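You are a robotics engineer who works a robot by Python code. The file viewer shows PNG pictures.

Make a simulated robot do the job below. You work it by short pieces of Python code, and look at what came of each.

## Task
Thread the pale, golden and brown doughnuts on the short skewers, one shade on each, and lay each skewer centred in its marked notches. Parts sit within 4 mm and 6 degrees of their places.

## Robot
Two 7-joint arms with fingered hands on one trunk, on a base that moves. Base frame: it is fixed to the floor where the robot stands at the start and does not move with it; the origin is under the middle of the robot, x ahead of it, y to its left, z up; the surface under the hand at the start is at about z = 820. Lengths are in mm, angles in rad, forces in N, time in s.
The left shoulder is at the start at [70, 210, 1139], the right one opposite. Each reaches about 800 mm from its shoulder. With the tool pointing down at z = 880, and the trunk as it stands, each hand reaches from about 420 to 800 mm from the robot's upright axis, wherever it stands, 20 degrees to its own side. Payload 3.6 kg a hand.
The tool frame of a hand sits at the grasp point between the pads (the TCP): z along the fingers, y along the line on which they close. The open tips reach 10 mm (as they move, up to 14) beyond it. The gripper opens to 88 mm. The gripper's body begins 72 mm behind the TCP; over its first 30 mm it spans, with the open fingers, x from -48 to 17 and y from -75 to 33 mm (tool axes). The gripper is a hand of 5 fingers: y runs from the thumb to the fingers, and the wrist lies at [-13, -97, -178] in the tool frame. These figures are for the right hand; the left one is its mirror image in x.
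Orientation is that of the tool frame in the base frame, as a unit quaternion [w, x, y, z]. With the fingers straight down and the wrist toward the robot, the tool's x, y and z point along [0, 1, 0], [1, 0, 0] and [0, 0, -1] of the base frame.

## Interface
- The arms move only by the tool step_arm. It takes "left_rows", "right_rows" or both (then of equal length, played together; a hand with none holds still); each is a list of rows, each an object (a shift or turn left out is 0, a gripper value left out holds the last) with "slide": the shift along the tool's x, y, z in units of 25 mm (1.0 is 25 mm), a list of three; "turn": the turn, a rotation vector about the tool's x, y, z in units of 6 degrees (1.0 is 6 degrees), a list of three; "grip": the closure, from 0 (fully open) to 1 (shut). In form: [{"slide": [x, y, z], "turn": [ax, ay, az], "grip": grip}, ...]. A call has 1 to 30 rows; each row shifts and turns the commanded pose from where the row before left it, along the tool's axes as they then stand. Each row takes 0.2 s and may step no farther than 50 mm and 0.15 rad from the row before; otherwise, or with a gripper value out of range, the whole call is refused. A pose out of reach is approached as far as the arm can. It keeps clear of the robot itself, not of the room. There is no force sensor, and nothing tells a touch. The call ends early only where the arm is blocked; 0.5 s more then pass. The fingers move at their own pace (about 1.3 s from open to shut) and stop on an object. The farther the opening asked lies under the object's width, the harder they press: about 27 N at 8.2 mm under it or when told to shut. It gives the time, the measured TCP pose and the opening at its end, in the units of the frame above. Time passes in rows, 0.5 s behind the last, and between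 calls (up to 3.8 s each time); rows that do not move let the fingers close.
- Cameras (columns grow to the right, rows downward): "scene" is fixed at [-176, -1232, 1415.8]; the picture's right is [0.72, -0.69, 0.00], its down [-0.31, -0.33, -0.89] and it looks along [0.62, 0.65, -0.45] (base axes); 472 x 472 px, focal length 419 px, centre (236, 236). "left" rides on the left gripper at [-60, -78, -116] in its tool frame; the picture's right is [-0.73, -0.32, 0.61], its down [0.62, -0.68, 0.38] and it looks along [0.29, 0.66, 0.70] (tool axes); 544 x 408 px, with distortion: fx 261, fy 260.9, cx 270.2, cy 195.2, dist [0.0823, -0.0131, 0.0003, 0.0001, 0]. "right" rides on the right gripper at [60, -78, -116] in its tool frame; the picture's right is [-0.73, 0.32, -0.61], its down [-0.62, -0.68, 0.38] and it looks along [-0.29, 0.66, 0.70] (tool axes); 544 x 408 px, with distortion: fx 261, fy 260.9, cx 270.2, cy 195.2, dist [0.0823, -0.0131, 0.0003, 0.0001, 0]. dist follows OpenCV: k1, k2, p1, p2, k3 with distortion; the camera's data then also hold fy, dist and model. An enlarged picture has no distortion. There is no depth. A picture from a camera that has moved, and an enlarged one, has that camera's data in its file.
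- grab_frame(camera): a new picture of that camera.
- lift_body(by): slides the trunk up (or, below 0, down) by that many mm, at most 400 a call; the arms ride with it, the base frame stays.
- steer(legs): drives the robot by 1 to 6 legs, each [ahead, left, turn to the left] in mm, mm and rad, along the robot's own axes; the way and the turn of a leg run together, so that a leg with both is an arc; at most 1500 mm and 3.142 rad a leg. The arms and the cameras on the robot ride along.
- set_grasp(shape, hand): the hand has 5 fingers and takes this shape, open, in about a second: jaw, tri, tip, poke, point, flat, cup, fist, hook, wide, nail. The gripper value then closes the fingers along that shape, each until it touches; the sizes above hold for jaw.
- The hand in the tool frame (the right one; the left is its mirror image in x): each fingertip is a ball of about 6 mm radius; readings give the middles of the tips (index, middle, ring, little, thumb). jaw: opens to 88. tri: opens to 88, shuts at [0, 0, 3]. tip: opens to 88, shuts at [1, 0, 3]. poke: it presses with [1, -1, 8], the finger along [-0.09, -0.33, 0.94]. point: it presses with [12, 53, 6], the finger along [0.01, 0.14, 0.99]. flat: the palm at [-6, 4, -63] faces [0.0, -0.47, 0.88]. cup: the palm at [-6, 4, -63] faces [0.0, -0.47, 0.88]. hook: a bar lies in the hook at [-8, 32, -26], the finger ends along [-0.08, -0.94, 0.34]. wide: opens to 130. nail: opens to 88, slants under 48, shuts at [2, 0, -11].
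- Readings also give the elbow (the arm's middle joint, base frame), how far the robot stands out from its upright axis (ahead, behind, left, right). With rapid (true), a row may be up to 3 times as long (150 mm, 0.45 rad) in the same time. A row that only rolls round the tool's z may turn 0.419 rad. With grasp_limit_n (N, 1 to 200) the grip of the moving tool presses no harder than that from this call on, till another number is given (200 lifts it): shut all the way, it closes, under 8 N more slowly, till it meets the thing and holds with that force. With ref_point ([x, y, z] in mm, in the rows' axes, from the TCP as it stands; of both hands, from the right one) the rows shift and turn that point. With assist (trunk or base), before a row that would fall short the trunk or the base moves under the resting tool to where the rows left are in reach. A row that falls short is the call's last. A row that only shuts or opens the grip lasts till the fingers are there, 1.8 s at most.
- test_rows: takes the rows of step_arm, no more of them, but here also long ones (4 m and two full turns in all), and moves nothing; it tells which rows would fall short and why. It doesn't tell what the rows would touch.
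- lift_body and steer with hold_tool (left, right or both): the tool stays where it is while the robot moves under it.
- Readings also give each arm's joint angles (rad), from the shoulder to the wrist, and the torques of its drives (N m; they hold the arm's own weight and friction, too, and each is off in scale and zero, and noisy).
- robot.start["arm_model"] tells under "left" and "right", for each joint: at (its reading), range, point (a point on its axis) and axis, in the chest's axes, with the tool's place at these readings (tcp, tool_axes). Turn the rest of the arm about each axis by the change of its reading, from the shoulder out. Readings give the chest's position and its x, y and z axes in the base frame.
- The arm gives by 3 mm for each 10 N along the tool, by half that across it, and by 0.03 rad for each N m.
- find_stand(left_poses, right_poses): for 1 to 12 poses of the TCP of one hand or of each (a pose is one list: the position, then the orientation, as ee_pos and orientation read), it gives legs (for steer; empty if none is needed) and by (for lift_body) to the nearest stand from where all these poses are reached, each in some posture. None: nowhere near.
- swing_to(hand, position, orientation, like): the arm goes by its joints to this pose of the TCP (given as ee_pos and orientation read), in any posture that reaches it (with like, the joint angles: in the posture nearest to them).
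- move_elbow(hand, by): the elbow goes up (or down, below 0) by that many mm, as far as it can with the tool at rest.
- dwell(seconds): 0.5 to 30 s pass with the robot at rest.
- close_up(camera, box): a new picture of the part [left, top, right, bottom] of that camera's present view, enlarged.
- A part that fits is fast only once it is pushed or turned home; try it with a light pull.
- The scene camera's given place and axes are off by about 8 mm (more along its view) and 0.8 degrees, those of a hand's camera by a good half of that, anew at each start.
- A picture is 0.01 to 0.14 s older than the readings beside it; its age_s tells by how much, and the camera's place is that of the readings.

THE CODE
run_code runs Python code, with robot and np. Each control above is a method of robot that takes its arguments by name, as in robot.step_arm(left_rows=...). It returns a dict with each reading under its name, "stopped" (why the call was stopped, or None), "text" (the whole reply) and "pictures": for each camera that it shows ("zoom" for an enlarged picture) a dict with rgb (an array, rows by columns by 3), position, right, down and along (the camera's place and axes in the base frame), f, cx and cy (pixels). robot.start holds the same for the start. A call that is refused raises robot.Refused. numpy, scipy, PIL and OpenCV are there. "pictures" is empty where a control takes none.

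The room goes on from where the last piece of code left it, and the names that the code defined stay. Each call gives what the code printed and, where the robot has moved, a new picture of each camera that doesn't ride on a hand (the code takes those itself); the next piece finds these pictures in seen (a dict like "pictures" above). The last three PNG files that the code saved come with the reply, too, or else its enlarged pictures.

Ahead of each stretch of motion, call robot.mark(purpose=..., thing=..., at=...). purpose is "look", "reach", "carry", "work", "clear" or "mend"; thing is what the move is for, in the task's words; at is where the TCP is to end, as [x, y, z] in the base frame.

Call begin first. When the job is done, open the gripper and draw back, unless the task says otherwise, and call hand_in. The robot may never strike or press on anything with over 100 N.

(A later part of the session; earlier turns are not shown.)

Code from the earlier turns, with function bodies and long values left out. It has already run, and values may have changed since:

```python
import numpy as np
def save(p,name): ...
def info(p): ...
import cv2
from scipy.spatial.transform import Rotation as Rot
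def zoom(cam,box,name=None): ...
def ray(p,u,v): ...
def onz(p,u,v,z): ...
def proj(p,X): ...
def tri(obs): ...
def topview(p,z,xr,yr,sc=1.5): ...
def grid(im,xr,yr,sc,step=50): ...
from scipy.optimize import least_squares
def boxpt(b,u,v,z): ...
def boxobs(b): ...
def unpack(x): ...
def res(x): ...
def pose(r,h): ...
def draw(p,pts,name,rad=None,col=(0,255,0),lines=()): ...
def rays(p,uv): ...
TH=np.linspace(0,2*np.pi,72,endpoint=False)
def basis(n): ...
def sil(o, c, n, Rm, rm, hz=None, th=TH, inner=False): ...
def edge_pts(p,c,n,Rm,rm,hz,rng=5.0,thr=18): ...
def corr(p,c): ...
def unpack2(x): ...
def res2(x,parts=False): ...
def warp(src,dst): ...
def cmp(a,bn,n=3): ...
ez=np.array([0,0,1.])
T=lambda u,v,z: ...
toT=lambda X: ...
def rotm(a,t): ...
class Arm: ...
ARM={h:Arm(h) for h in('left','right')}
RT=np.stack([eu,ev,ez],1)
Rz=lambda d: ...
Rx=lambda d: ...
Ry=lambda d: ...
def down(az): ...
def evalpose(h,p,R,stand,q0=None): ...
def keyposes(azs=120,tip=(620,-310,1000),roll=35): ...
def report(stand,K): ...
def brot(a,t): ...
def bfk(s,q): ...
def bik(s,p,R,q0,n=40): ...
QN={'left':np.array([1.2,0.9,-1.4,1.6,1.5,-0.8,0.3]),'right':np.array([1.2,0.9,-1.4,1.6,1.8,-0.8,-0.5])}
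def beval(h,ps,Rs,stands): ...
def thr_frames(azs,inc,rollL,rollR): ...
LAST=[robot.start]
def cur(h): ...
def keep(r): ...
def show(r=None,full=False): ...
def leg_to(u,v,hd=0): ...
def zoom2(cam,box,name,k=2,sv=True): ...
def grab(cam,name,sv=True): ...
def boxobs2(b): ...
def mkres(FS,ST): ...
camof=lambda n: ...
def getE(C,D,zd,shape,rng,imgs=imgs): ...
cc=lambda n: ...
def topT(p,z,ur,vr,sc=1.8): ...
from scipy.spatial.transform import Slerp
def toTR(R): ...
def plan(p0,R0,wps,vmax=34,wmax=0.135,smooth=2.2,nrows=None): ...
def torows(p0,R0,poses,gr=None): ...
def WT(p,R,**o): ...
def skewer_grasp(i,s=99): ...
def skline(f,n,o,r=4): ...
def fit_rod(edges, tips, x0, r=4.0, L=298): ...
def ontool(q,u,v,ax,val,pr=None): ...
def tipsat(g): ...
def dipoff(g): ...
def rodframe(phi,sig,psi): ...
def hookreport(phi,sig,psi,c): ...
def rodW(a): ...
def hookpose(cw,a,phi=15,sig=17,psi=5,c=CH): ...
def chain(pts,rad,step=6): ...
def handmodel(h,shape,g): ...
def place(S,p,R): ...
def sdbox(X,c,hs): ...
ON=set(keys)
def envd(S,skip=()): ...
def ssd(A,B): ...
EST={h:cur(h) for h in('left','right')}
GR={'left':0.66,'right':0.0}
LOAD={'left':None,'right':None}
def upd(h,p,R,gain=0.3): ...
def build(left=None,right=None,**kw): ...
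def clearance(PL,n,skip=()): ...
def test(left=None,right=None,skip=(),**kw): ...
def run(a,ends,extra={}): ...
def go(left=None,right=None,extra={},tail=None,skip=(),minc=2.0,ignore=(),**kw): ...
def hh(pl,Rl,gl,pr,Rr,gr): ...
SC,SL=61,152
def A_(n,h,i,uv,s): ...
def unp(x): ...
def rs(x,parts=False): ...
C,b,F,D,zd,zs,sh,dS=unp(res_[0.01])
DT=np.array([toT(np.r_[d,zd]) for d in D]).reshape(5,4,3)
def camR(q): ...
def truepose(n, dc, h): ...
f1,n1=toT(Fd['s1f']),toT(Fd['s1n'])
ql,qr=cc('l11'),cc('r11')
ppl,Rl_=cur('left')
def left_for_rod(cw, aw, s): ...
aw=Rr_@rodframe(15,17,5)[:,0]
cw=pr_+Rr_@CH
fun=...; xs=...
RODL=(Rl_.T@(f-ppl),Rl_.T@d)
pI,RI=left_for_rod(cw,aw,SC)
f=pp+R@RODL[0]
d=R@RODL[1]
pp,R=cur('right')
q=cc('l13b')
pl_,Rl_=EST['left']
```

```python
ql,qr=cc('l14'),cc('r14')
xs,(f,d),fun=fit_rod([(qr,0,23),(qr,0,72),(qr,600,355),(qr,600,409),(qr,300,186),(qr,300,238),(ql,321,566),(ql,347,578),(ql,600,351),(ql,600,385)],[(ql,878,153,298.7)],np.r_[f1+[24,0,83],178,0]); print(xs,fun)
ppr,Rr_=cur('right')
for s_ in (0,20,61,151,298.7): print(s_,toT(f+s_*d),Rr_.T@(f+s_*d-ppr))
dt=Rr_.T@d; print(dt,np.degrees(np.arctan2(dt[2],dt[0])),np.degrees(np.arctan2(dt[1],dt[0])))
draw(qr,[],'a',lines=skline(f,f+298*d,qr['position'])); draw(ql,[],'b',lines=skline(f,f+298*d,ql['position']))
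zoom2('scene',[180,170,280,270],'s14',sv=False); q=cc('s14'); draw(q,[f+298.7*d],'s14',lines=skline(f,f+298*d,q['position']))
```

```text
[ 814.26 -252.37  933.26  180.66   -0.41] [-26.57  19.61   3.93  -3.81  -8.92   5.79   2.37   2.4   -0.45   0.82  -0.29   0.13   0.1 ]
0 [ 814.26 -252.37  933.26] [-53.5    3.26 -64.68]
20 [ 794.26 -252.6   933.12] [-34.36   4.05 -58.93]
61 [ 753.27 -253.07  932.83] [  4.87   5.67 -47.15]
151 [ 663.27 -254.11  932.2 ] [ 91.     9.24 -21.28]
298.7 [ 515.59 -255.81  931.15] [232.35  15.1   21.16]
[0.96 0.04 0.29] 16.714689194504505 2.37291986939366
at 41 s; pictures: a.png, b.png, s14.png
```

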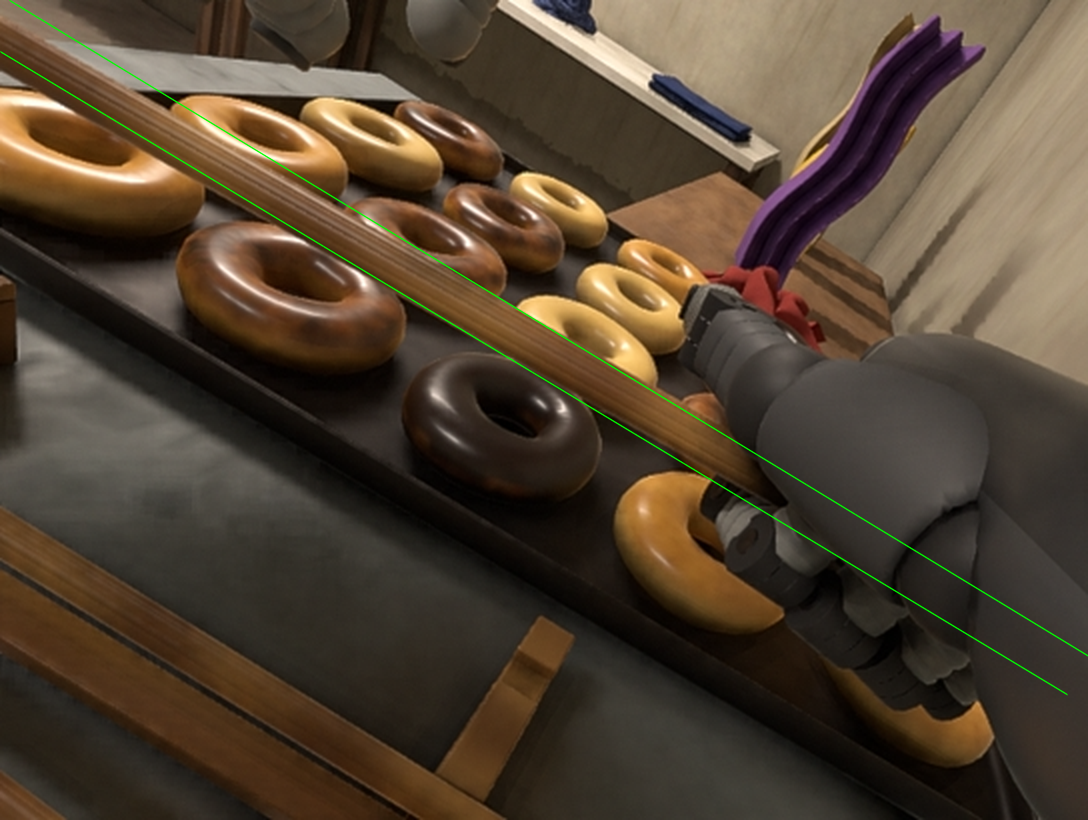

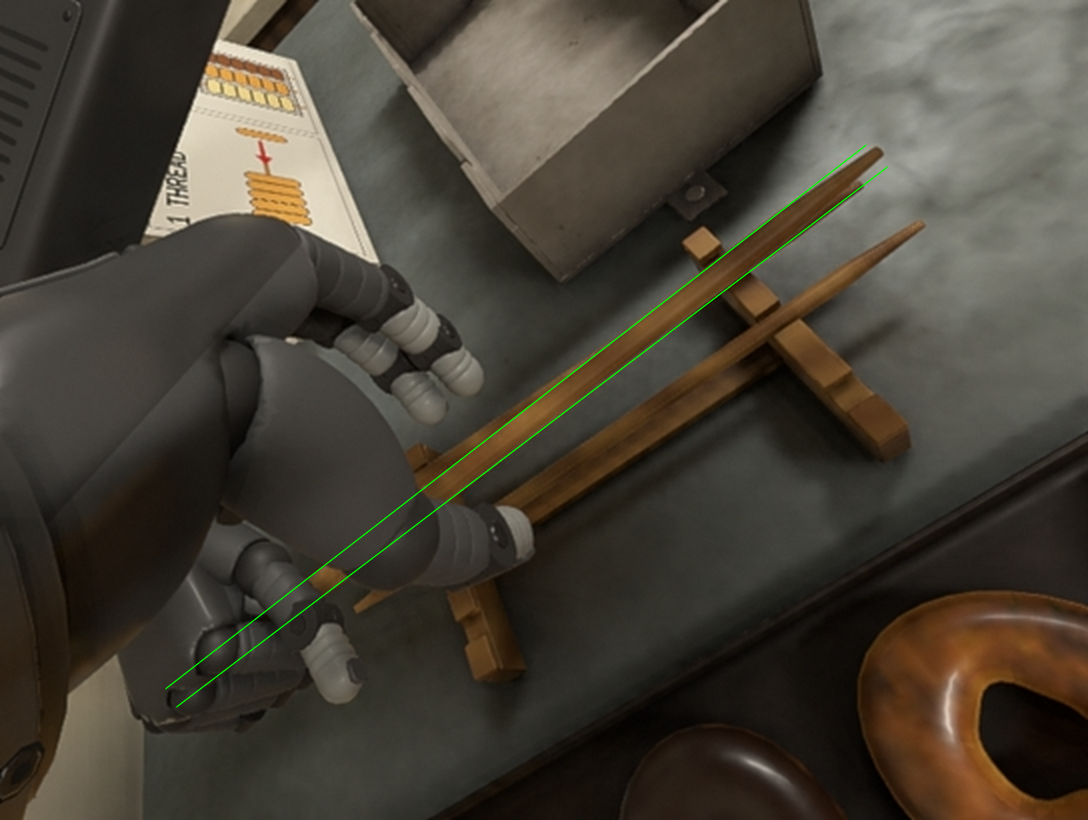

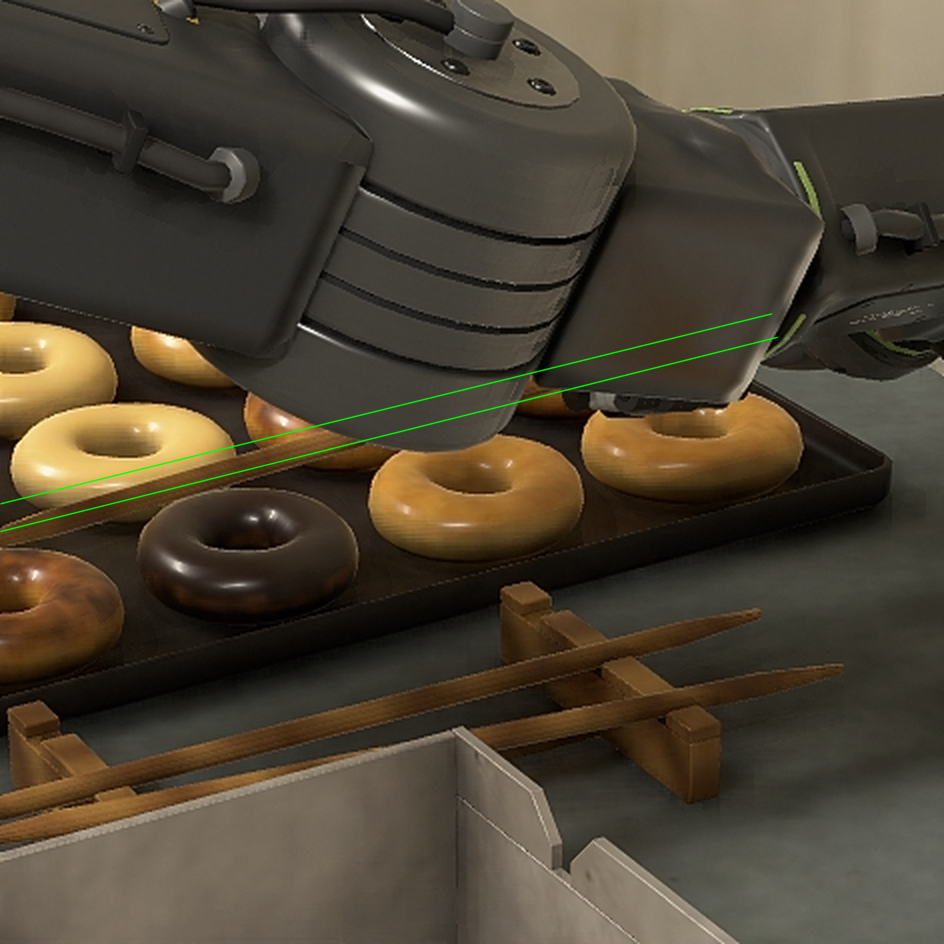

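```python
LS=298.7
def fit_rod(pairs,tips,x0,r=4.0):
    def geo(x):
        d=RT@np.array([np.cos(np.radians(x[4]))*np.cos(np.radians(x[3])),np.cos(np.radians(x[4]))*np.sin(np.radians(x[3])),np.sin(np.radians(x[4]))]); return RT@x[:3],d
    def rs(x):
        f,d=geo(x); o=[]
        for q,*uvs in pairs:
            ds=[]
            for uv in uvs:
                c,w=ray(q,*uv); n=np.cross(d,w); n/=np.linalg.norm(n); ds.append((c-f)@n)
            o.append(np.mean(ds)/0.6)
            if len(ds)==2: o.append((abs(ds[0]-ds[1])/2-r)/0.3)
        for q,u,v,s in tips:
            c,w=ray(q,u,v); X=f+s*d; o+=list(np.cross(X-c,w)/0.8)
        return np.array(o)
    s=least_squares(rs,x0); return s.x,geo(s.x),s.fun
qs=cc('s14')
xs,(f,d),fun=fit_rod([(qr,(0,23),(0,72)),(qr,(600,355),(600,409)),(qr,(300,186),(300,238)),(ql,(321,566),(347,578)),(ql,(600,351),(600,385)),(qs,(100,496),(100,522)),(qs,(300,437),(300,463))],[(ql,878,153,LS)],np.r_[f1+[24,0,83],178,0]); print(xs,fun)
for s_ in (0,20,61,151,298.7): print(s_,toT(f+s_*d),Rr_.T@(f+s_*d-ppr))
dt=Rr_.T@d; print(dt,np.degrees(np.arctan2(dt[2],dt[0])),np.degrees(np.arctan2(dt[1],dt[0])))
draw(qr,[],'a',lines=skline(f,f+298*d,qr['position']))
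zoom2('scene',[160,190,240,270],'s14b',sv=False); q=cc('s14b'); draw(q,[f+298.7*d],'s14b',lines=skline(f,f+298*d,q['position']))
```

```text
[ 811.24 -249.84  936.95  181.86   -2.18] [ 0.12 -1.61  0.33  0.33 -0.45 -0.55  0.1   1.11 -0.15  0.31  0.1  -0.81 -0.02 -0.45 -0.2   0.09  0.07]
0 [ 811.24 -249.84  936.95] [-49.99   6.91 -66.54]
20 [ 791.26 -250.49  936.19] [-30.98   7.12 -60.34]
61 [ 750.31 -251.82  934.62] [  8.     7.55 -47.62]
151 [ 660.43 -254.75  931.2 ] [ 93.56   8.49 -19.72]
298.7 [ 512.91 -259.54  925.57] [233.97  10.05  26.07]
[0.95 0.01 0.31] 18.060992387060434 0.6335106886511768
at 41 s; pictures: a.png, s14b.png
```

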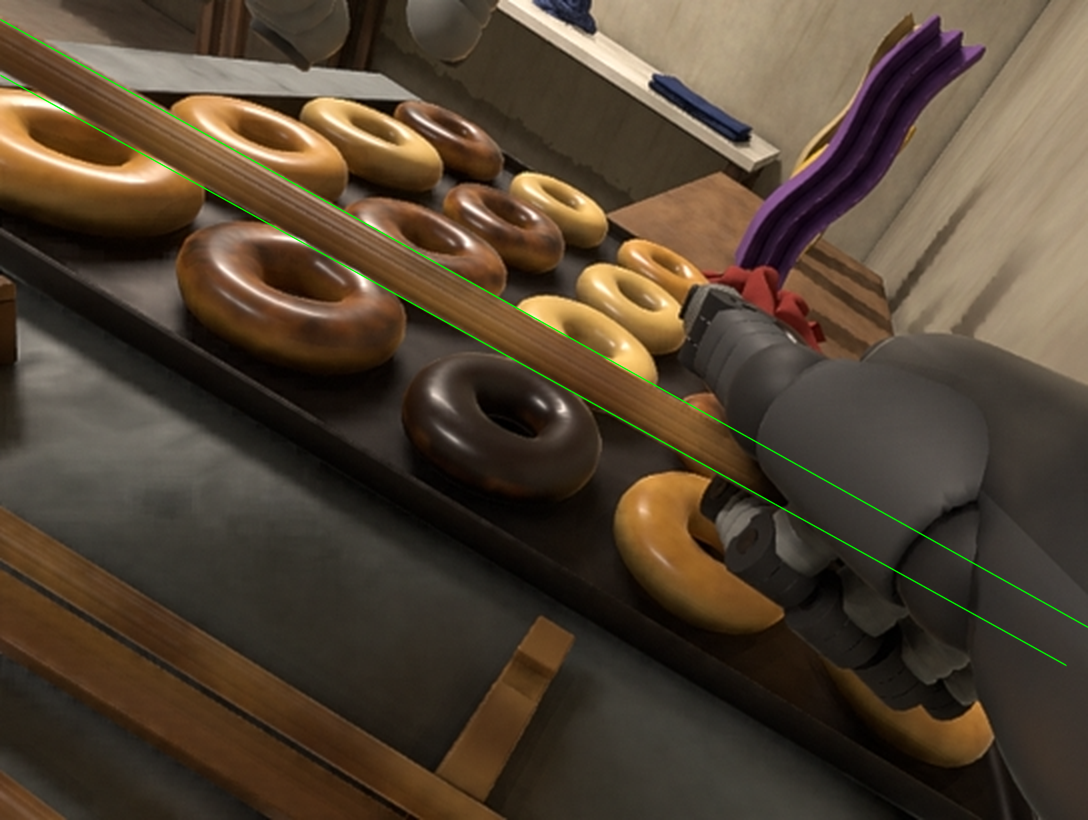

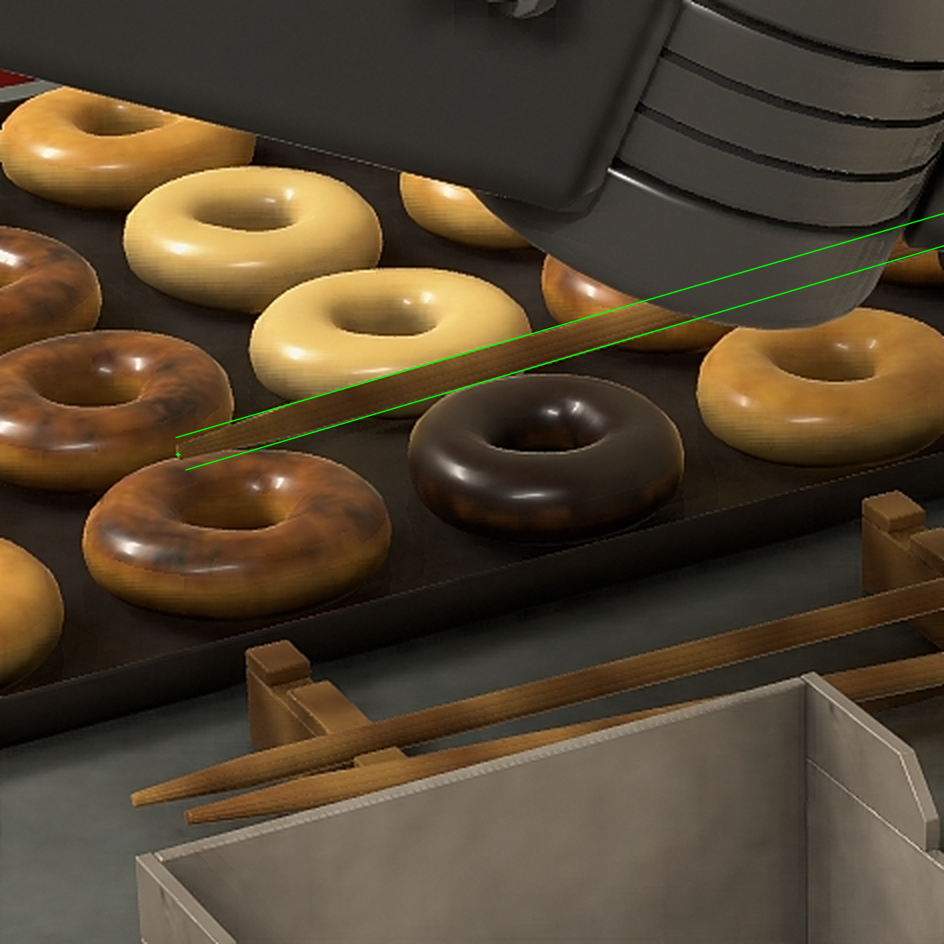

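```python
def rodload(ROD,nd=0,pen=46,t=25.5):
    f,d=ROD; L=chain([f+100*d,f+270*d,f+LS*d],[4,4,2],5)
    return np.array(L)
ROD=[Rr_.T@(f-ppr),Rr_.T@d]; LOAD['right']=rodload(ROD)
def right_for_rod(pt,aw,phi=15,s=LS):
    # right pose (table frame) with rod point s at pt, direction aw, roll phi
    a=ROD[1]; n=np.array([0,-np.sin(np.radians(phi)),np.cos(np.radians(phi))]); n=n-a*(n@a); n/=np.linalg.norm(n)
    M=np.stack([a,np.cross(n,a),n],1); R=rodW(aw)@M.T
    return np.array(pt,float)-R@(ROD[0]+s*ROD[1]),R
def dirv(az,el): return np.array([np.cos(np.radians(az))*np.cos(np.radians(el)),np.sin(np.radians(az))*np.cos(np.radians(el)),np.sin(np.radians(el))])
stand=(194.6,-188.3,0.6,1205)
for az in (100,110,120):
  for tip in ((675,-248,1030),(690,-260,1010)):
    for phi in (0,15,30):
        p_,R_=right_for_rod(tip,dirv(az,4),phi); q,e,m,pts=bik(ARM['right'],np.array([(p_-[194.6,-188.3,1205])@Rz(.6)]),np.array([Rz(.6).T@R_]),QN['right'])
        S=place(handmodel('right','hook',1),RT@p_,RT@R_)
        print(az,tip,phi,p_,m,q[0],'elbow',np.round(pts[0,3]+[194.6,-188.3,1205]),'sign',round(envd(S)['sign']))
```

```text
100 (675, -248, 1030) 0 [ 707.03 -472.57  966.25] [0.66] [ 1.11  1.33 -1.29  1.85  1.55 -0.71  0.41] elbow [ 357. -689. 1168.] sign 48
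100 (675, -248, 1030) 15 [ 720.05 -470.26  966.01] [0.59] [ 0.97  1.39 -1.26  1.92  1.33 -0.35  0.5 ] elbow [ 337. -695. 1165.] sign 45
100 (675, -248, 1030) 30 [ 732.51 -468.3   969.29] [0.58] [ 1.31  1.4  -1.78  1.93  2.26  0.14 -0.51] elbow [ 339. -695. 1178.] sign 44
100 (690, -260, 1010) 0 [ 722.03 -484.57  946.25] [0.73] [ 1.06  1.29 -1.27  1.75  1.59 -0.69  0.31] elbow [ 366. -685. 1157.] sign 23
100 (690, -260, 1010) 15 [ 735.05 -482.26  946.01] [0.7] [ 0.93  1.34 -1.25  1.81  1.47 -0.32  0.32] elbow [ 347. -690. 1154.] sign 20
100 (690, -260, 1010) 30 [ 747.51 -480.3   949.29] [0.7] [ 0.95  1.35 -1.41  1.82  1.87  0.08 -0.19] elbow [ 344. -691. 1153.] sign 19
110 (675, -248, 1030) 0 [ 745.54 -463.6   966.25] [0.59] [ 1.15  1.16 -1.26  1.6   1.76 -0.83  0.05] elbow [ 401. -669. 1152.] sign 15
110 (675, -248, 1030) 15 [ 757.96 -459.06  966.01] [0.84] [ 0.9   1.21 -1.07  1.68  1.8  -0.53 -0.11] elbow [ 376. -676. 1133.] sign 14
110 (675, -248, 1030) 30 [ 769.89 -454.96  969.29] [0.83] [ 0.46  1.11 -0.61  1.69  1.9  -0.38 -0.44] elbow [ 352. -665. 1080.] sign 14
110 (690, -260, 1010) 0 [ 760.54 -475.6   946.25] [0.58] [ 1.1   1.11 -1.22  1.49  1.79 -0.83 -0.05] elbow [ 411. -661. 1140.] sign -8
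110 (690, -260, 1010) 15 [ 772.96 -471.06  946.01] [0.84] [ 0.82  1.14 -0.98  1.56  1.85 -0.57 -0.24] elbow [ 385. -667. 1114.] sign -9
110 (690, -260, 1010) 30 [ 784.89 -466.96  949.29] [0.92] [ 0.42  0.99 -0.49  1.56  1.9  -0.49 -0.56] elbow [ 360. -648. 1052.] sign -9
120 (675, -248, 1030) 0 [ 781.9  -448.08  966.25] [0.45] [ 1.23  0.98 -1.29  1.33  1.92 -0.96 -0.25] elbow [ 449. -637. 1146.] sign 4
120 (675, -248, 1030) 15 [ 793.35 -441.45  966.01] [0.62] [ 0.91  0.99 -0.93  1.4   1.92 -0.79 -0.42] elbow [ 422. -642. 1103.] sign 4
120 (675, -248, 1030) 30 [ 804.39 -435.34  969.29] [0.69] [ 0.59  0.87 -0.52  1.42  1.94 -0.72 -0.68] elbow [ 401. -624. 1046.] sign 3
120 (690, -260, 1010) 0 [ 796.9  -460.08  946.25] [0.43] [ 1.19  0.92 -1.26  1.19  1.94 -0.98 -0.35] elbow [ 461. -625. 1135.] sign -17
120 (690, -260, 1010) 15 [ 808.35 -453.45  946.01] [0.58] [ 0.89  0.92 -0.88  1.26  1.93 -0.84 -0.53] elbow [ 433. -629. 1090.] sign -16
120 (690, -260, 1010) 30 [ 819.39 -447.34  949.29] [0.62] [ 0.61  0.79 -0.48  1.27  1.95 -0.8  -0.79] elbow [ 414. -607. 1036.] sign -17
at 41 s; pictures: none, as the robot has not moved
```

```python
AZS,INC=98,4; TIP=np.array([675,-245,1020.])
pT,RT_=right_for_rod(TIP,dirv(AZS,INC))
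pl0=toT(EST['left'][0]); pr0=toT(EST['right'][0]); Rr0=RT.T@EST['right'][1]
mid=Slerp([0,1],Rot.from_matrix([Rr0,RT_]))(0.3).as_matrix()
GZ=1.6
wl=[WT(pl0+[5,70,15],down(-80),grip=0.0,gat=0.6),WT(DT[4,1]+[-30,-10,75],down(-47)),WT(DT[4,1]+[0,0,42],down(-44),v=24)]
wr=[WT(pr0+[0,-15,0],Rr0,t=1.5),WT(pr0+[-5,-110,20],mid),WT(pT,RT_)]
test(left=wl,right=wr)
robot.mark(purpose='reach',thing='pale doughnut',at=T(*DT[4,1]).tolist())
go(left=wl,right=wr,minc=8)
def fit_dn(n,k,rng=4):
    q=cc(n); c=T(*DT[k]); shp=(sh[0]-sh[1],sh[1],sh[2])
    for it in range(3):
        e,nr,ok=edge_pts(q,c,[0,0,1],*shp,rng=rng if it==0 else 3)
        s=least_squares(lambda x:((proj(q,sil(q['position'],np.r_[x,zd],[0,0,1],*shp,TH[ok]))-e[ok])*nr[ok]).sum(1),c[:2],loss='soft_l1',f_scale=3); c=np.r_[s.x,zd]
    return c,ok.sum(),e[ok],np.sqrt(np.mean(s.fun**2))*((c-q['position'])@q['along'])/q['f']
def look_dn(k,name):
    q=grab('left',name,sv=False); uv=proj(cc(name),T(*DT[k]))[0]
    zoom2('left',np.clip([uv[0]-100,uv[1]-80,uv[0]+100,uv[1]+80],0,[544,408,544,408]),name,k=1,sv=False)
    c,n,e,rms=fit_dn(name,k); q=cc(name); pp,R=cur('left')
    draw(q,[pp+R@np.array(t) for t in LAST[0]['left_fingertips']],name,6,lines=[sil(q['position'],c,[0,0,1],sh[0]-sh[1],sh[1],sh[2],np.linspace(0,2*np.pi,73))])
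    print('doughnut',k,'n',n,'rms',round(rms,2),'seen-map',toT(c)-DT[k],'rel to hand',toT(c-pp),'est rel',DT[k]-toT(EST['left'][0]))
    return c-pp
rel=look_dn((4,1),'l15')
zoom2('right',[0,0,440,330],'r15'); zoom2('scene',[170,110,290,230],'s15');
```

```text
rows 15 every row is in reach {'l-skewer': (20.5, 0), 'left-dn': (25.5, 14), 'right-sign': (3.7, 4)}
clear {'l-skewer': (20.5, 0), 'left-dn': (25.5, 14), 'right-sign': (3.7, 4)}
Traceback (most recent call last):
  File "code53", line 11, in <module>
    go(left=wl,right=wr,minc=8)
    ~~^^^^^^^^^^^^^^^^^^^^^^^^^
  File "code40", line 99, in go
    if bad: raise Exception('too close '+str(bad))
            ^^^^^^^^^^^^^^^^^^^^^^^^^^^^^^^^^^^^^^
Exception: too close {'right-sign': (3.7, 4)}
at 41 s; pictures: scene
```

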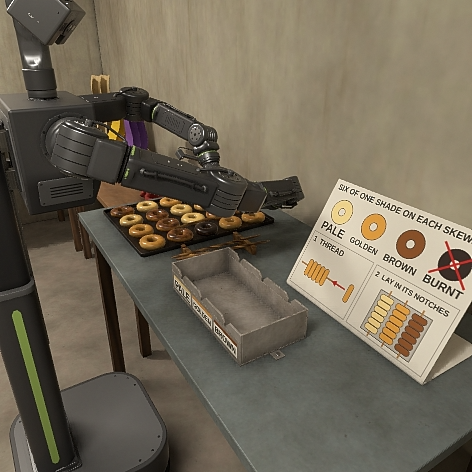

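```python
def fit_dn(n,k,rng=4):
    q=cc(n); c=T(*DT[k]); shp=(sh[0]-sh[1],sh[1],sh[2])
    for it in range(3):
        e,nr,ok=edge_pts(q,c,[0,0,1],*shp,rng=rng if it==0 else 3)
        s=least_squares(lambda x:((proj(q,sil(q['position'],np.r_[x,zd],[0,0,1],*shp,TH[ok]))-e[ok])*nr[ok]).sum(1),c[:2],loss='soft_l1',f_scale=1.5); c=np.r_[s.x,zd]
    return c,ok.sum(),e[ok],np.sqrt(np.mean(s.fun**2))*((c-q['position'])@q['along'])/q['f']
def look_dn(k,name):
    q=grab('left',name,sv=False); uv=proj(cc(name),T(*DT[k]))[0]
    zoom2('left',np.clip([uv[0]-100,uv[1]-80,uv[0]+100,uv[1]+80],0,[544,408,544,408]),name,k=1,sv=False)
    c,n,e,rms=fit_dn(name,k); q=cc(name); pp,R=cur('left')
    draw(q,[pp+R@np.array(t) for t in LAST[0]['left_fingertips']],name,6,lines=[sil(q['position'],c,[0,0,1],sh[0]-sh[1],sh[1],sh[2],np.linspace(0,2*np.pi,73))])
    print('doughnut',k,'n',n,'rms',round(rms,2),'seen-map',toT(c)-DT[k],'rel to hand',toT(c-pp),'est rel',DT[k]-toT(EST['left'][0]))
    return c-pp
mid=Slerp([0,1],Rot.from_matrix([Rr0,RT_]))(0.45).as_matrix()
wr=[WT(pr0+[0,-15,0],Rr0,t=1.2),WT(pr0+[-45,-105,32],mid),WT(pT,RT_)]
test(left=wl,right=wr)
go(left=wl,right=wr,minc=12)
rel=look_dn((4,1),'l15')
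zoom2('right',[0,0,440,330],'r15'); zoom2('scene',[170,110,290,230],'s15');
```

```text
rows 15 every row is in reach {'l-skewer': (20.5, 0), 'left-dn': (25.5, 14)}
clear {'l-skewer': (20.5, 0), 'left-dn': (25.5, 14)}
left rows 15 err [ 0.01 -2.7   1.37] deg [-0.2  -0.11 -0.24] open 82.6 elbow [ 524.  176. 1147.] q [1.353, 0.595, -1.702, 0.873, 2.042, -0.723, -0.754] tq [16.6, 1.21, 4.96, -0.18, 0.21, 0.44, 0.0]
right rows 15 err [ 0.21 -0.8   0.09] deg [0.07 0.18 0.16] open 0.0 elbow [ 337. -692. 1174.] q [1.133, 1.41, -1.491, 1.957, 1.121, -0.291, 0.73] tq [7.5, 3.93, 6.7, 0.81, -0.11, 0.59, 0.07]
doughnut (4, 1) n 49 rms 0.77 seen-map [-0.16  0.02  0.  ] rel to hand [ -0.17   2.73 -43.37] est rel [ -0.     0.81 -42.41]
at 45 s; pictures: scene, l15.png, r15.png, s15.png
```

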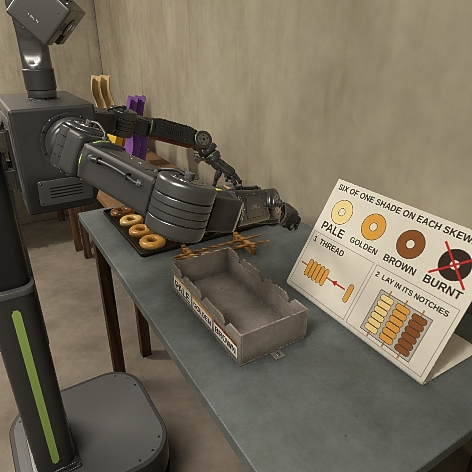

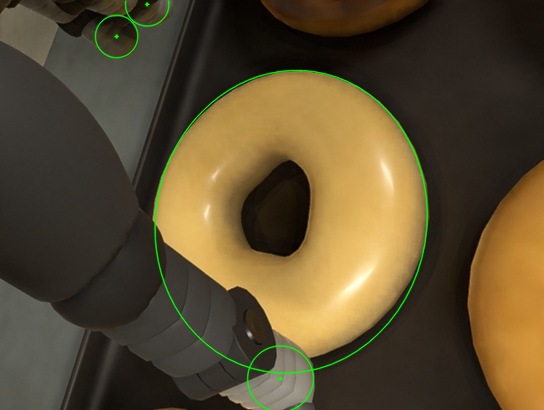

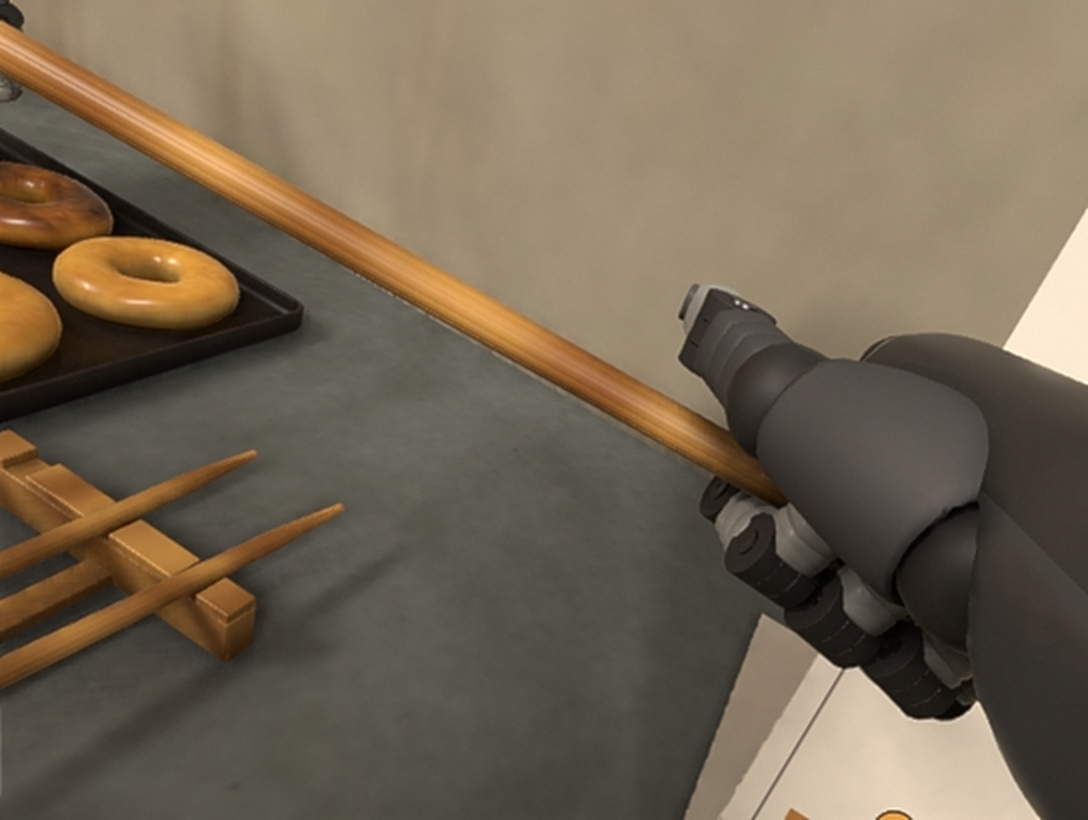

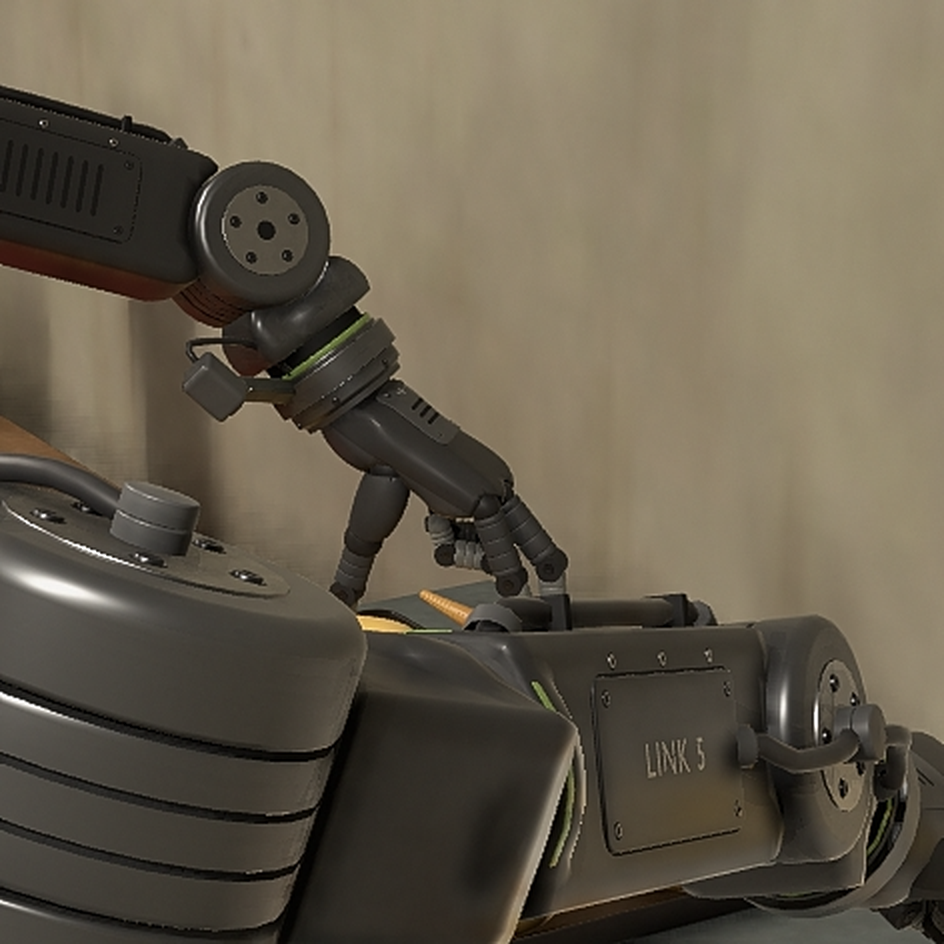

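```python
print(LAST[0]['left_fingertips'])
tipw=cur('right')[0]+cur('right')[1]@(ROD[0]+LS*ROD[1]); print(proj(cc('s15'),tipw),'seen (422,595)')
EST['left']=(EST['left'][0]+0.7*(T(*DT[4,1])-rel-EST['left'][0]),EST['left'][1])
go(left=[WT(DT[4,1]+[0,0,26],down(-44),v=14,grip=0.0)],extra={'grasp_limit_n':10},skip=[(4,1)])
show(full=True)
```

```text
[[-6.9, 49.1, 1.5], [6.3, 48.8, 2.5], [20.9, -5.8, -47.1], [31.0, -7.2, -52.1], [-0.4, -50.8, 0.9]]
[[412.   589.34]] seen (422,595)
clear {'left-rim': (20.8, 3), 'left-tray': (29.3, 3), 'left-dn': (21.6, 3)}
left rows 4 err [-0.69  0.01 -1.53] deg [ 0.06 -0.1   0.13] open 82.6 elbow [ 526.  168. 1136.] q [1.311, 0.572, -1.676, 0.817, 2.054, -0.717, -0.799] tq [15.82, 1.63, 4.66, -0.16, 0.18, 0.39, -0.02]
t 46.2 stopped None base [150.1, -225.4, -0.204] chest [151.0, -224.9, 1207.1]
  left T [860.56  51.61 861.4 ] open 82.6 elbowT [ 526.  168. 1136.] q [1.311, 0.572, -1.676, 0.817, 2.054, -0.717, -0.799]
    tips [[-6.9, 49.1, 1.5], [6.3, 48.8, 2.5], [20.9, -5.8, -47.1], [31.0, -7.2, -52.1], [-0.4, -50.8, 0.9]] tq [15.82, 1.63, 4.66, -0.16, 0.18, 0.39, -0.02]
  right T [ 712.45 -469.4   956.  ] open 0.0 elbowT [ 337. -692. 1174.] q [1.133, 1.41, -1.491, 1.957, 1.121, -0.291, 0.728]
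    tips [[7.0, 0.4, -55.3], [-8.3, -2.1, -56.6], [-23.3, -3.8, -62.0], [-36.3, -1.7, -58.2], [32.4, 43.8, -36.2]] tq [7.84, 4.49, 6.44, 1.04, -0.05, 0.68, 0.06]
at 46 s; pictures: scene
```

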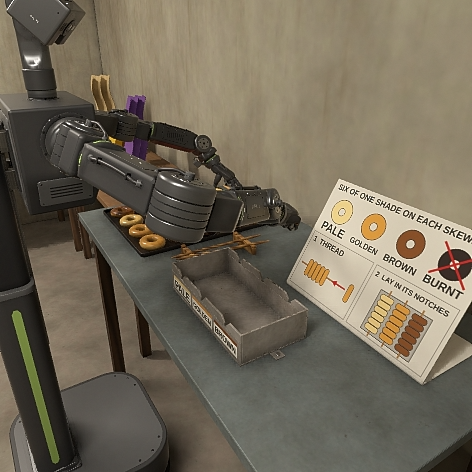

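```python
go(left=[WT(DT[4,1]+[0,0,GZ],down(-44),v=12)],tail={'left':[{'slide':[0,0,0]},{'grip':1.0}]},skip=[(4,1)],minc=-1)
show(full=True)
zoom2('left',[200,110,440,380],'l16',sv=False); q=cc('l16'); pp,R=cur('left')
draw(q,[pp+R@np.array(t) for t in LAST[0]['left_fingertips']],'l16',6,lines=[sil(q['position'],T(*DT[4,1]),[0,0,1],sh[0]-sh[1],sh[1],sh[2],np.linspace(0,2*np.pi,73))])
```

```text
clear {'left-table': (7.3, 4), 'left-rim': (2.7, 4), 'left-tray': (4.9, 4), 'left-dn': (14.4, 3)}
left rows 7 err [0.76 1.35 0.97] deg [ 0.06 -0.1   0.13] open 72.7 elbow [ 526.  157. 1117.] q [1.253, 0.532, -1.639, 0.735, 2.068, -0.712, -0.867] tq [16.43, 1.41, 4.69, -0.26, 0.31, 0.31, -0.05]
t 48.5 stopped None base [150.1, -225.4, -0.204] chest [151.0, -224.8, 1207.1]
  left T [862.01  52.95 839.5 ] open 72.7 elbowT [ 526.  157. 1117.] q [1.253, 0.532, -1.639, 0.735, 2.068, -0.712, -0.867]
    tips [[-8.0, 43.8, 2.7], [6.7, 44.4, 2.8], [20.6, -5.9, -47.3], [29.5, -6.9, -52.9], [0.0, -40.5, 3.0]] tq [16.43, 1.41, 4.69, -0.26, 0.31, 0.31, -0.05]
  right T [ 712.45 -469.4   956.  ] open 0.0 elbowT [ 337. -692. 1174.] q [1.133, 1.41, -1.491, 1.957, 1.121, -0.291, 0.728]
    tips [[7.0, 0.4, -55.3], [-8.3, -2.1, -56.6], [-23.3, -3.8, -62.0], [-36.3, -1.7, -58.2], [32.4, 43.8, -36.2]] tq [7.75, 4.23, 6.44, 0.99, -0.08, 0.65, 0.06]
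at 49 s; pictures: scene, l16.png
```

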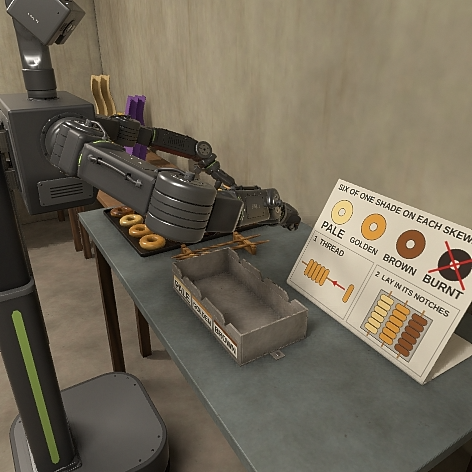

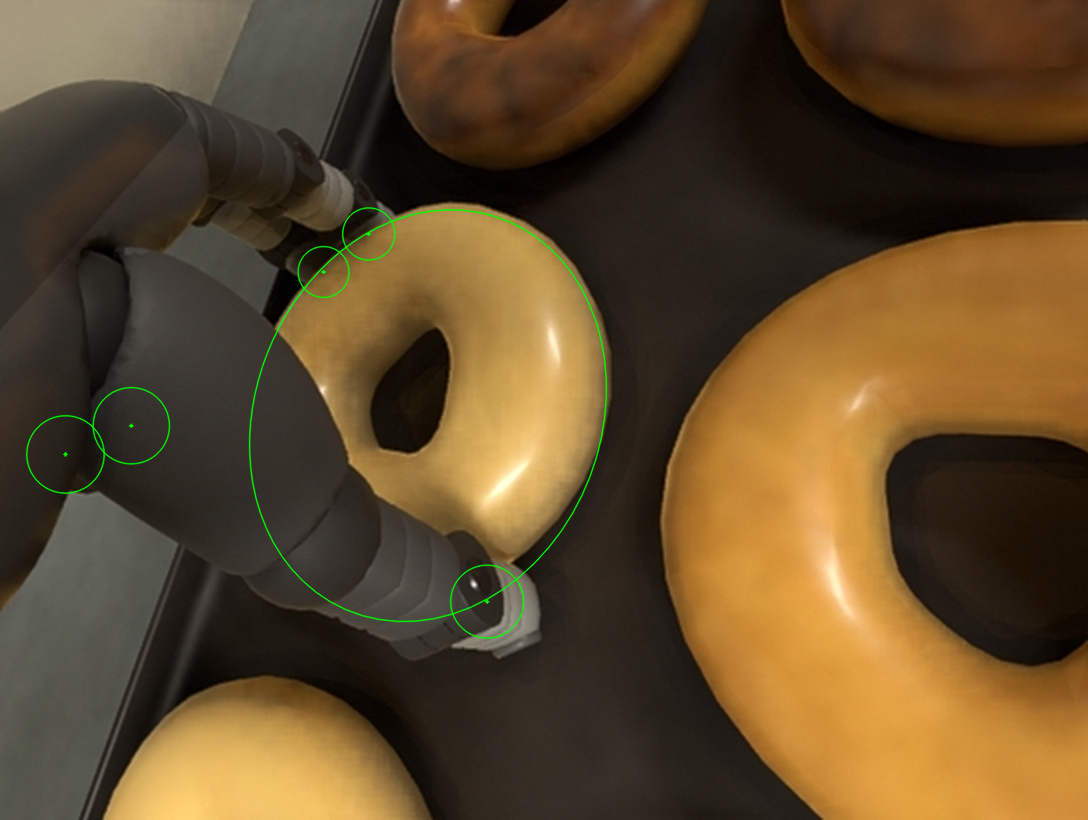

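```python
ON.discard((4,1))
def dnload(c): return np.array([[c[0]+27*np.cos(t),c[1]+27*np.sin(t),c[2],13] for t in np.linspace(0,2*np.pi,20,endpoint=False)])
DC=np.array([0,1.5,2.3]); LOAD['left']=dnload(DC)
def left_thr(tip,d,dist,roll=0,off=(0,0,0)):
    z=-np.array(d); y=np.cross(ez,z); y/=np.linalg.norm(y); R=np.stack([np.cross(y,z),y,z],1)@Rz(roll)
    return np.array(tip)+dist*np.array(d)+np.array(off)-R@DC,R
def rodT():
    p,R=EST['right']; return toT(p+R@(ROD[0]+LS*ROD[1])),toT(R@ROD[1])
tipT,dT=rodT(); print(tipT,dT)
pP,RP=left_thr(tipT,dT,100)
p0=toT(EST['left'][0]); R0=RT.T@EST['left'][1]
wl=[WT(p0+[0,0,14],R0,v=12),WT(p0+[-8,0,50],R0,v=26),WT(pP,RP)]
test(left=wl)
robot.mark(purpose='carry',thing='pale doughnut',at=T(*left_thr(tipT,dT,-46)[0]).tolist())
go(left=wl,minc=1,ignore=('leftL-tray','leftL-table'))
print(LAST[0]['left_fingertips'])
zoom2('left',[200,60,500,380],'l17'); zoom2('right',[0,0,300,240],'r17'); zoom2('scene',[170,130,260,220],'s17');
```

```text
[ 674.94 -245.29 1020.14] [-0.14  0.99  0.07]
rows 18 every row is in reach {'left-table': (8.6, 0), 'left-tray': (6.2, 0), 'leftL-table': (2.5, 0), 'leftL-rim': (8.9, 0), 'leftL-tray': (0.1, 0), 'leftL-dn': (12.7, 0)}
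clear {'left-table': (8.6, 0), 'left-tray': (6.2, 0), 'leftL-table': (2.5, 0), 'leftL-rim': (8.9, 0), 'leftL-tray': (0.1, 0), 'leftL-dn': (12.7, 0)}
left rows 18 err [-0.22  2.58 -0.43] deg [ 0.12  0.24 -0.27] open 73.8 elbow [ 392.  272. 1076.] q [0.75, 1.014, -1.285, 2.178, 2.419, 0.342, 0.127] tq [8.68, 3.29, 6.05, 3.21, -0.37, 0.21, -0.07]
[[-6.9, 43.4, 3.6], [7.8, 42.6, 3.9], [21.4, -4.6, -54.8], [31.5, -4.6, -58.8], [0.0, -40.5, 3.0]]
at 53 s; pictures: scene, l17.png, r17.png, s17.png
```

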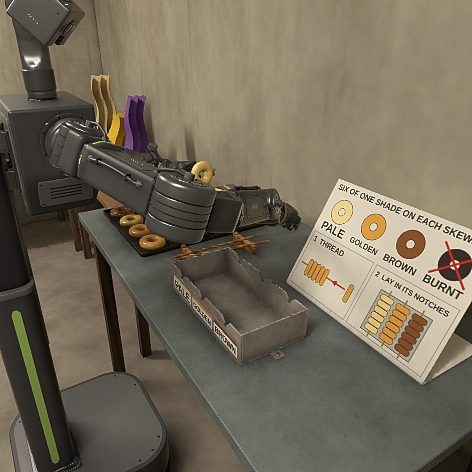

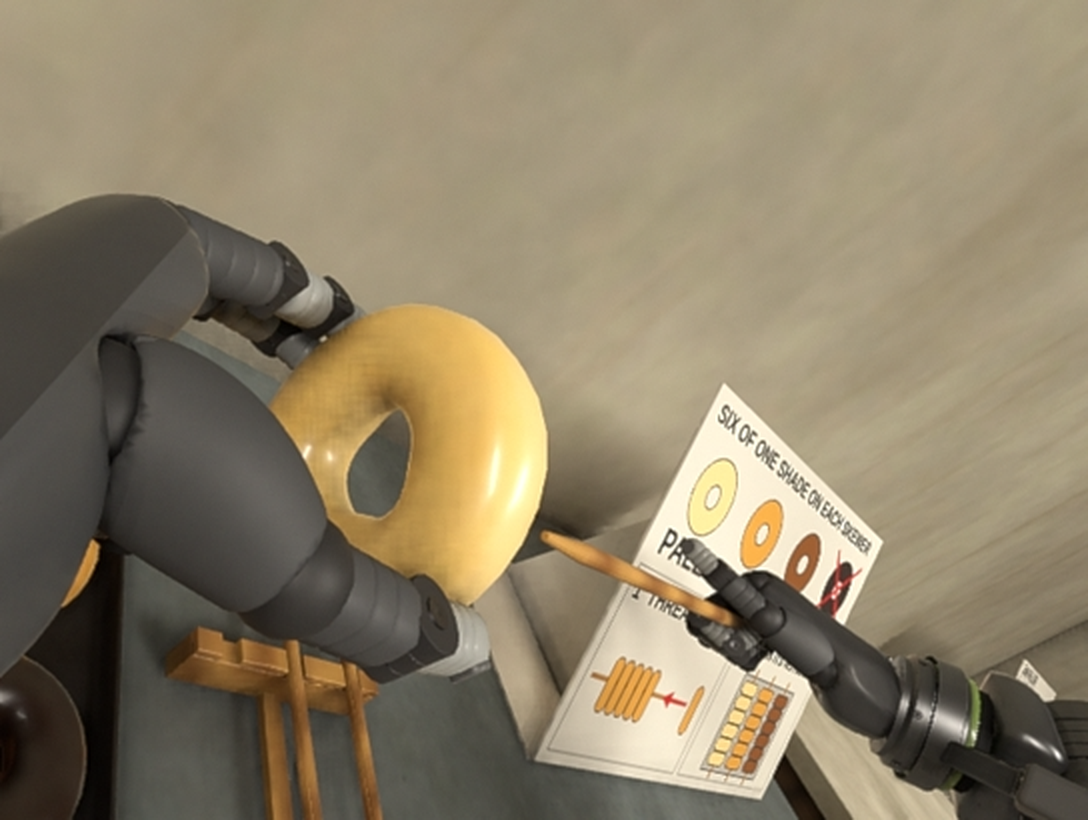

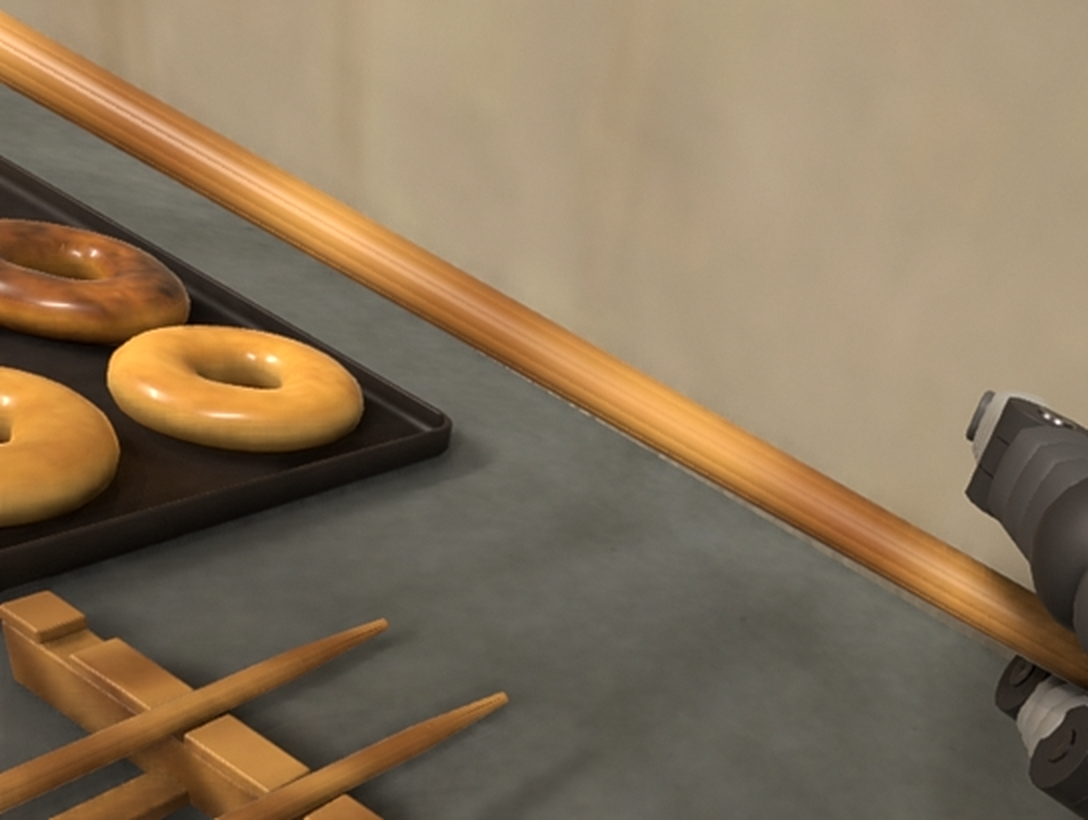

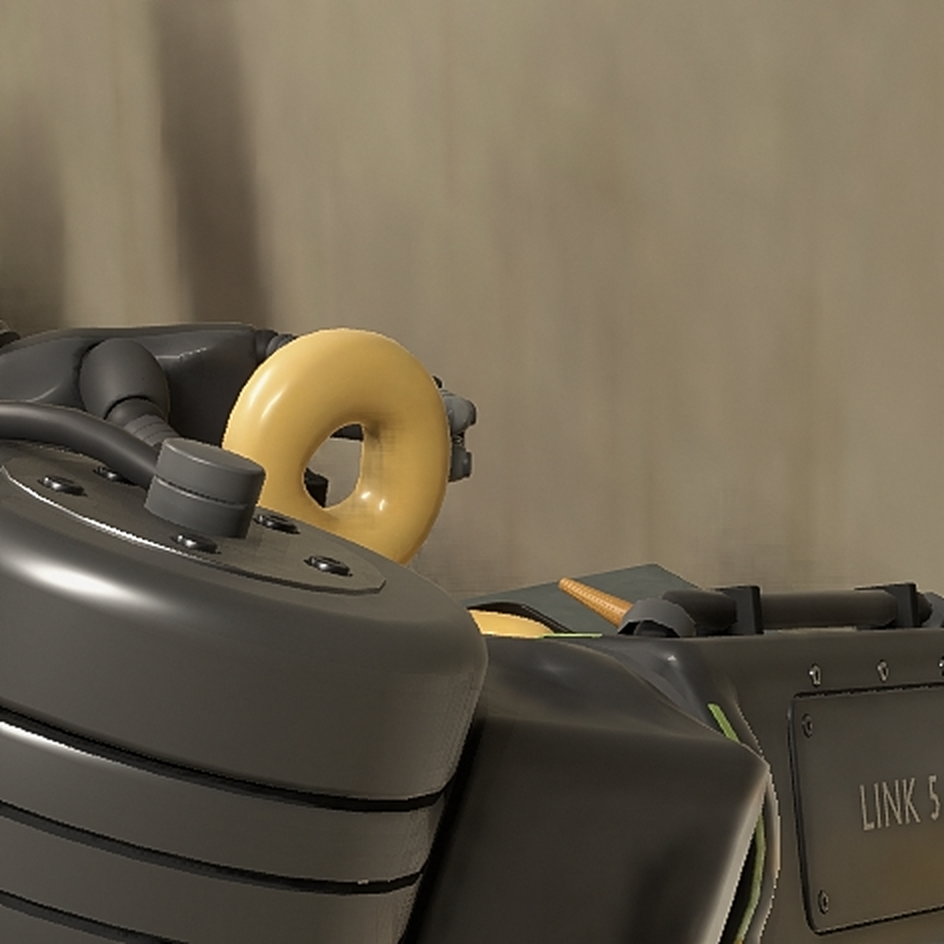

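```python
ql,qr,qs=cc('l17'),cc('r17'),cc('s17')
print(tri([(ql,544,537),(qs,563,583)]), T(*tipT))
pr_,Rr_=cur('right'); f0=toT(pr_+Rr_@ROD[0])
xs,(f,d),fun=fit_rod([(qr,(0,11),(0,73)),(qr,(500,295),(500,361)),(qr,(950,548),(950,616)),(ql,(680,597))],[(ql,544,537,LS),(qs,563,583,LS)],np.r_[f0,98,4]); print(xs,fun)
print('tail in tool',Rr_.T@(f-pr_),'dir',Rr_.T@d,'was',ROD)
pl_,Rl_=cur('left'); print('tip in left tool',Rl_.T@(f+LS*d-pl_),'dir',Rl_.T@d)
# doughnut in hand
outer={'l17':[(275,402),(310,355),(360,314),(415,304),(470,320),(520,370),(547,440),(541,505),(510,565),(478,598)],'s17':[(224,440),(245,380),(290,340),(345,328),(400,343),(437,385),(451,440),(442,505),(412,558)]}
inner={'l17':[(398,408),(412,440),(404,490),(383,517),(355,513),(346,480),(365,440)],'s17':[(352,424),(363,430),(360,470),(348,498),(325,506),(304,480),(318,442)]}
def sdist(q,pts,c,n,Rm,rm,hz,inner):
    S=proj(q,sil(q['position'],c,n,Rm,rm,hz,np.linspace(0,2*np.pi,240),inner=inner)).astype(np.float32); k=((c-q['position'])@q['along'])/q['f']
    o=[]
    for p in pts:
        a=S[:-1];e=S[1:]-a; t=np.clip(((p-a)*e).sum(1)/((e*e).sum(1)+1e-9),0,1); dd=np.linalg.norm(a+t[:,None]*e-p,axis=1).min()
        o.append(dd*k*(1 if cv2.pointPolygonTest(S,(float(p[0]),float(p[1])),False)<0 else -1))
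    return o
def rsd(x):
    c=pl_+Rl_@x[:3]; n=Rl_@np.array([x[3],x[4],1]); o=[]
    for nm in outer: o+=sdist(cc(nm),np.array(outer[nm],float),c,n,x[5]-x[6],x[6],x[7],False)+sdist(cc(nm),np.array(inner[nm],float),c,n,x[5]-x[6],x[6],x[7],True)
    return np.array(o)
s=least_squares(rsd,[0,1.5,2.3,0,0,39.5,13.5,12.5],diff_step=None,x_scale=[1,1,1,.03,.03,1,1,1],jac=lambda x:np.stack([(rsd(x+h)-rsd(x-h))/(2*h.sum()) for h in np.diag([.2,.2,.2,.005,.005,.2,.2,.2])],1)); print(s.x,s.fun)
```

```text
(array([ 612.74, -383.75, 1017.65]), [0.6800154286000888, 0.6800154286002841]) [ 607.19 -383.45 1020.14]
[ 732.04 -537.37  990.7    99.97    5.21] [-0.64 -1.7   0.16 -0.24  0.24  0.88 -0.15 -0.48 -0.24  0.24 -0.59  0.79  0.51]
tail in tool [-53.43  19.39 -54.87] dir [ 0.96 -0.01  0.28] was [array([-49.99,   6.91, -66.54]), array([0.95, 0.01, 0.31])]
tip in left tool [  1.42   7.57 104.87] dir [-0.02 -0.04 -1.  ]
[-1.52  2.21  3.68 -0.07  0.01 40.08 13.39 11.94] [-0.28 -0.66  0.46  0.33  0.32  0.61  1.92  1.44 -0.39 -1.88  1.42 -0.47 -0.24 -0.25 -0.07  0.78 -0.53 -0.99  0.7   0.36 -0.86 -0.76 -0.76 -0.65
  0.03  0.85 -1.35  0.14 -0.59  0.94  0.12  0.76 -0.57]
at 53 s; pictures: none, as the robot has not moved
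```

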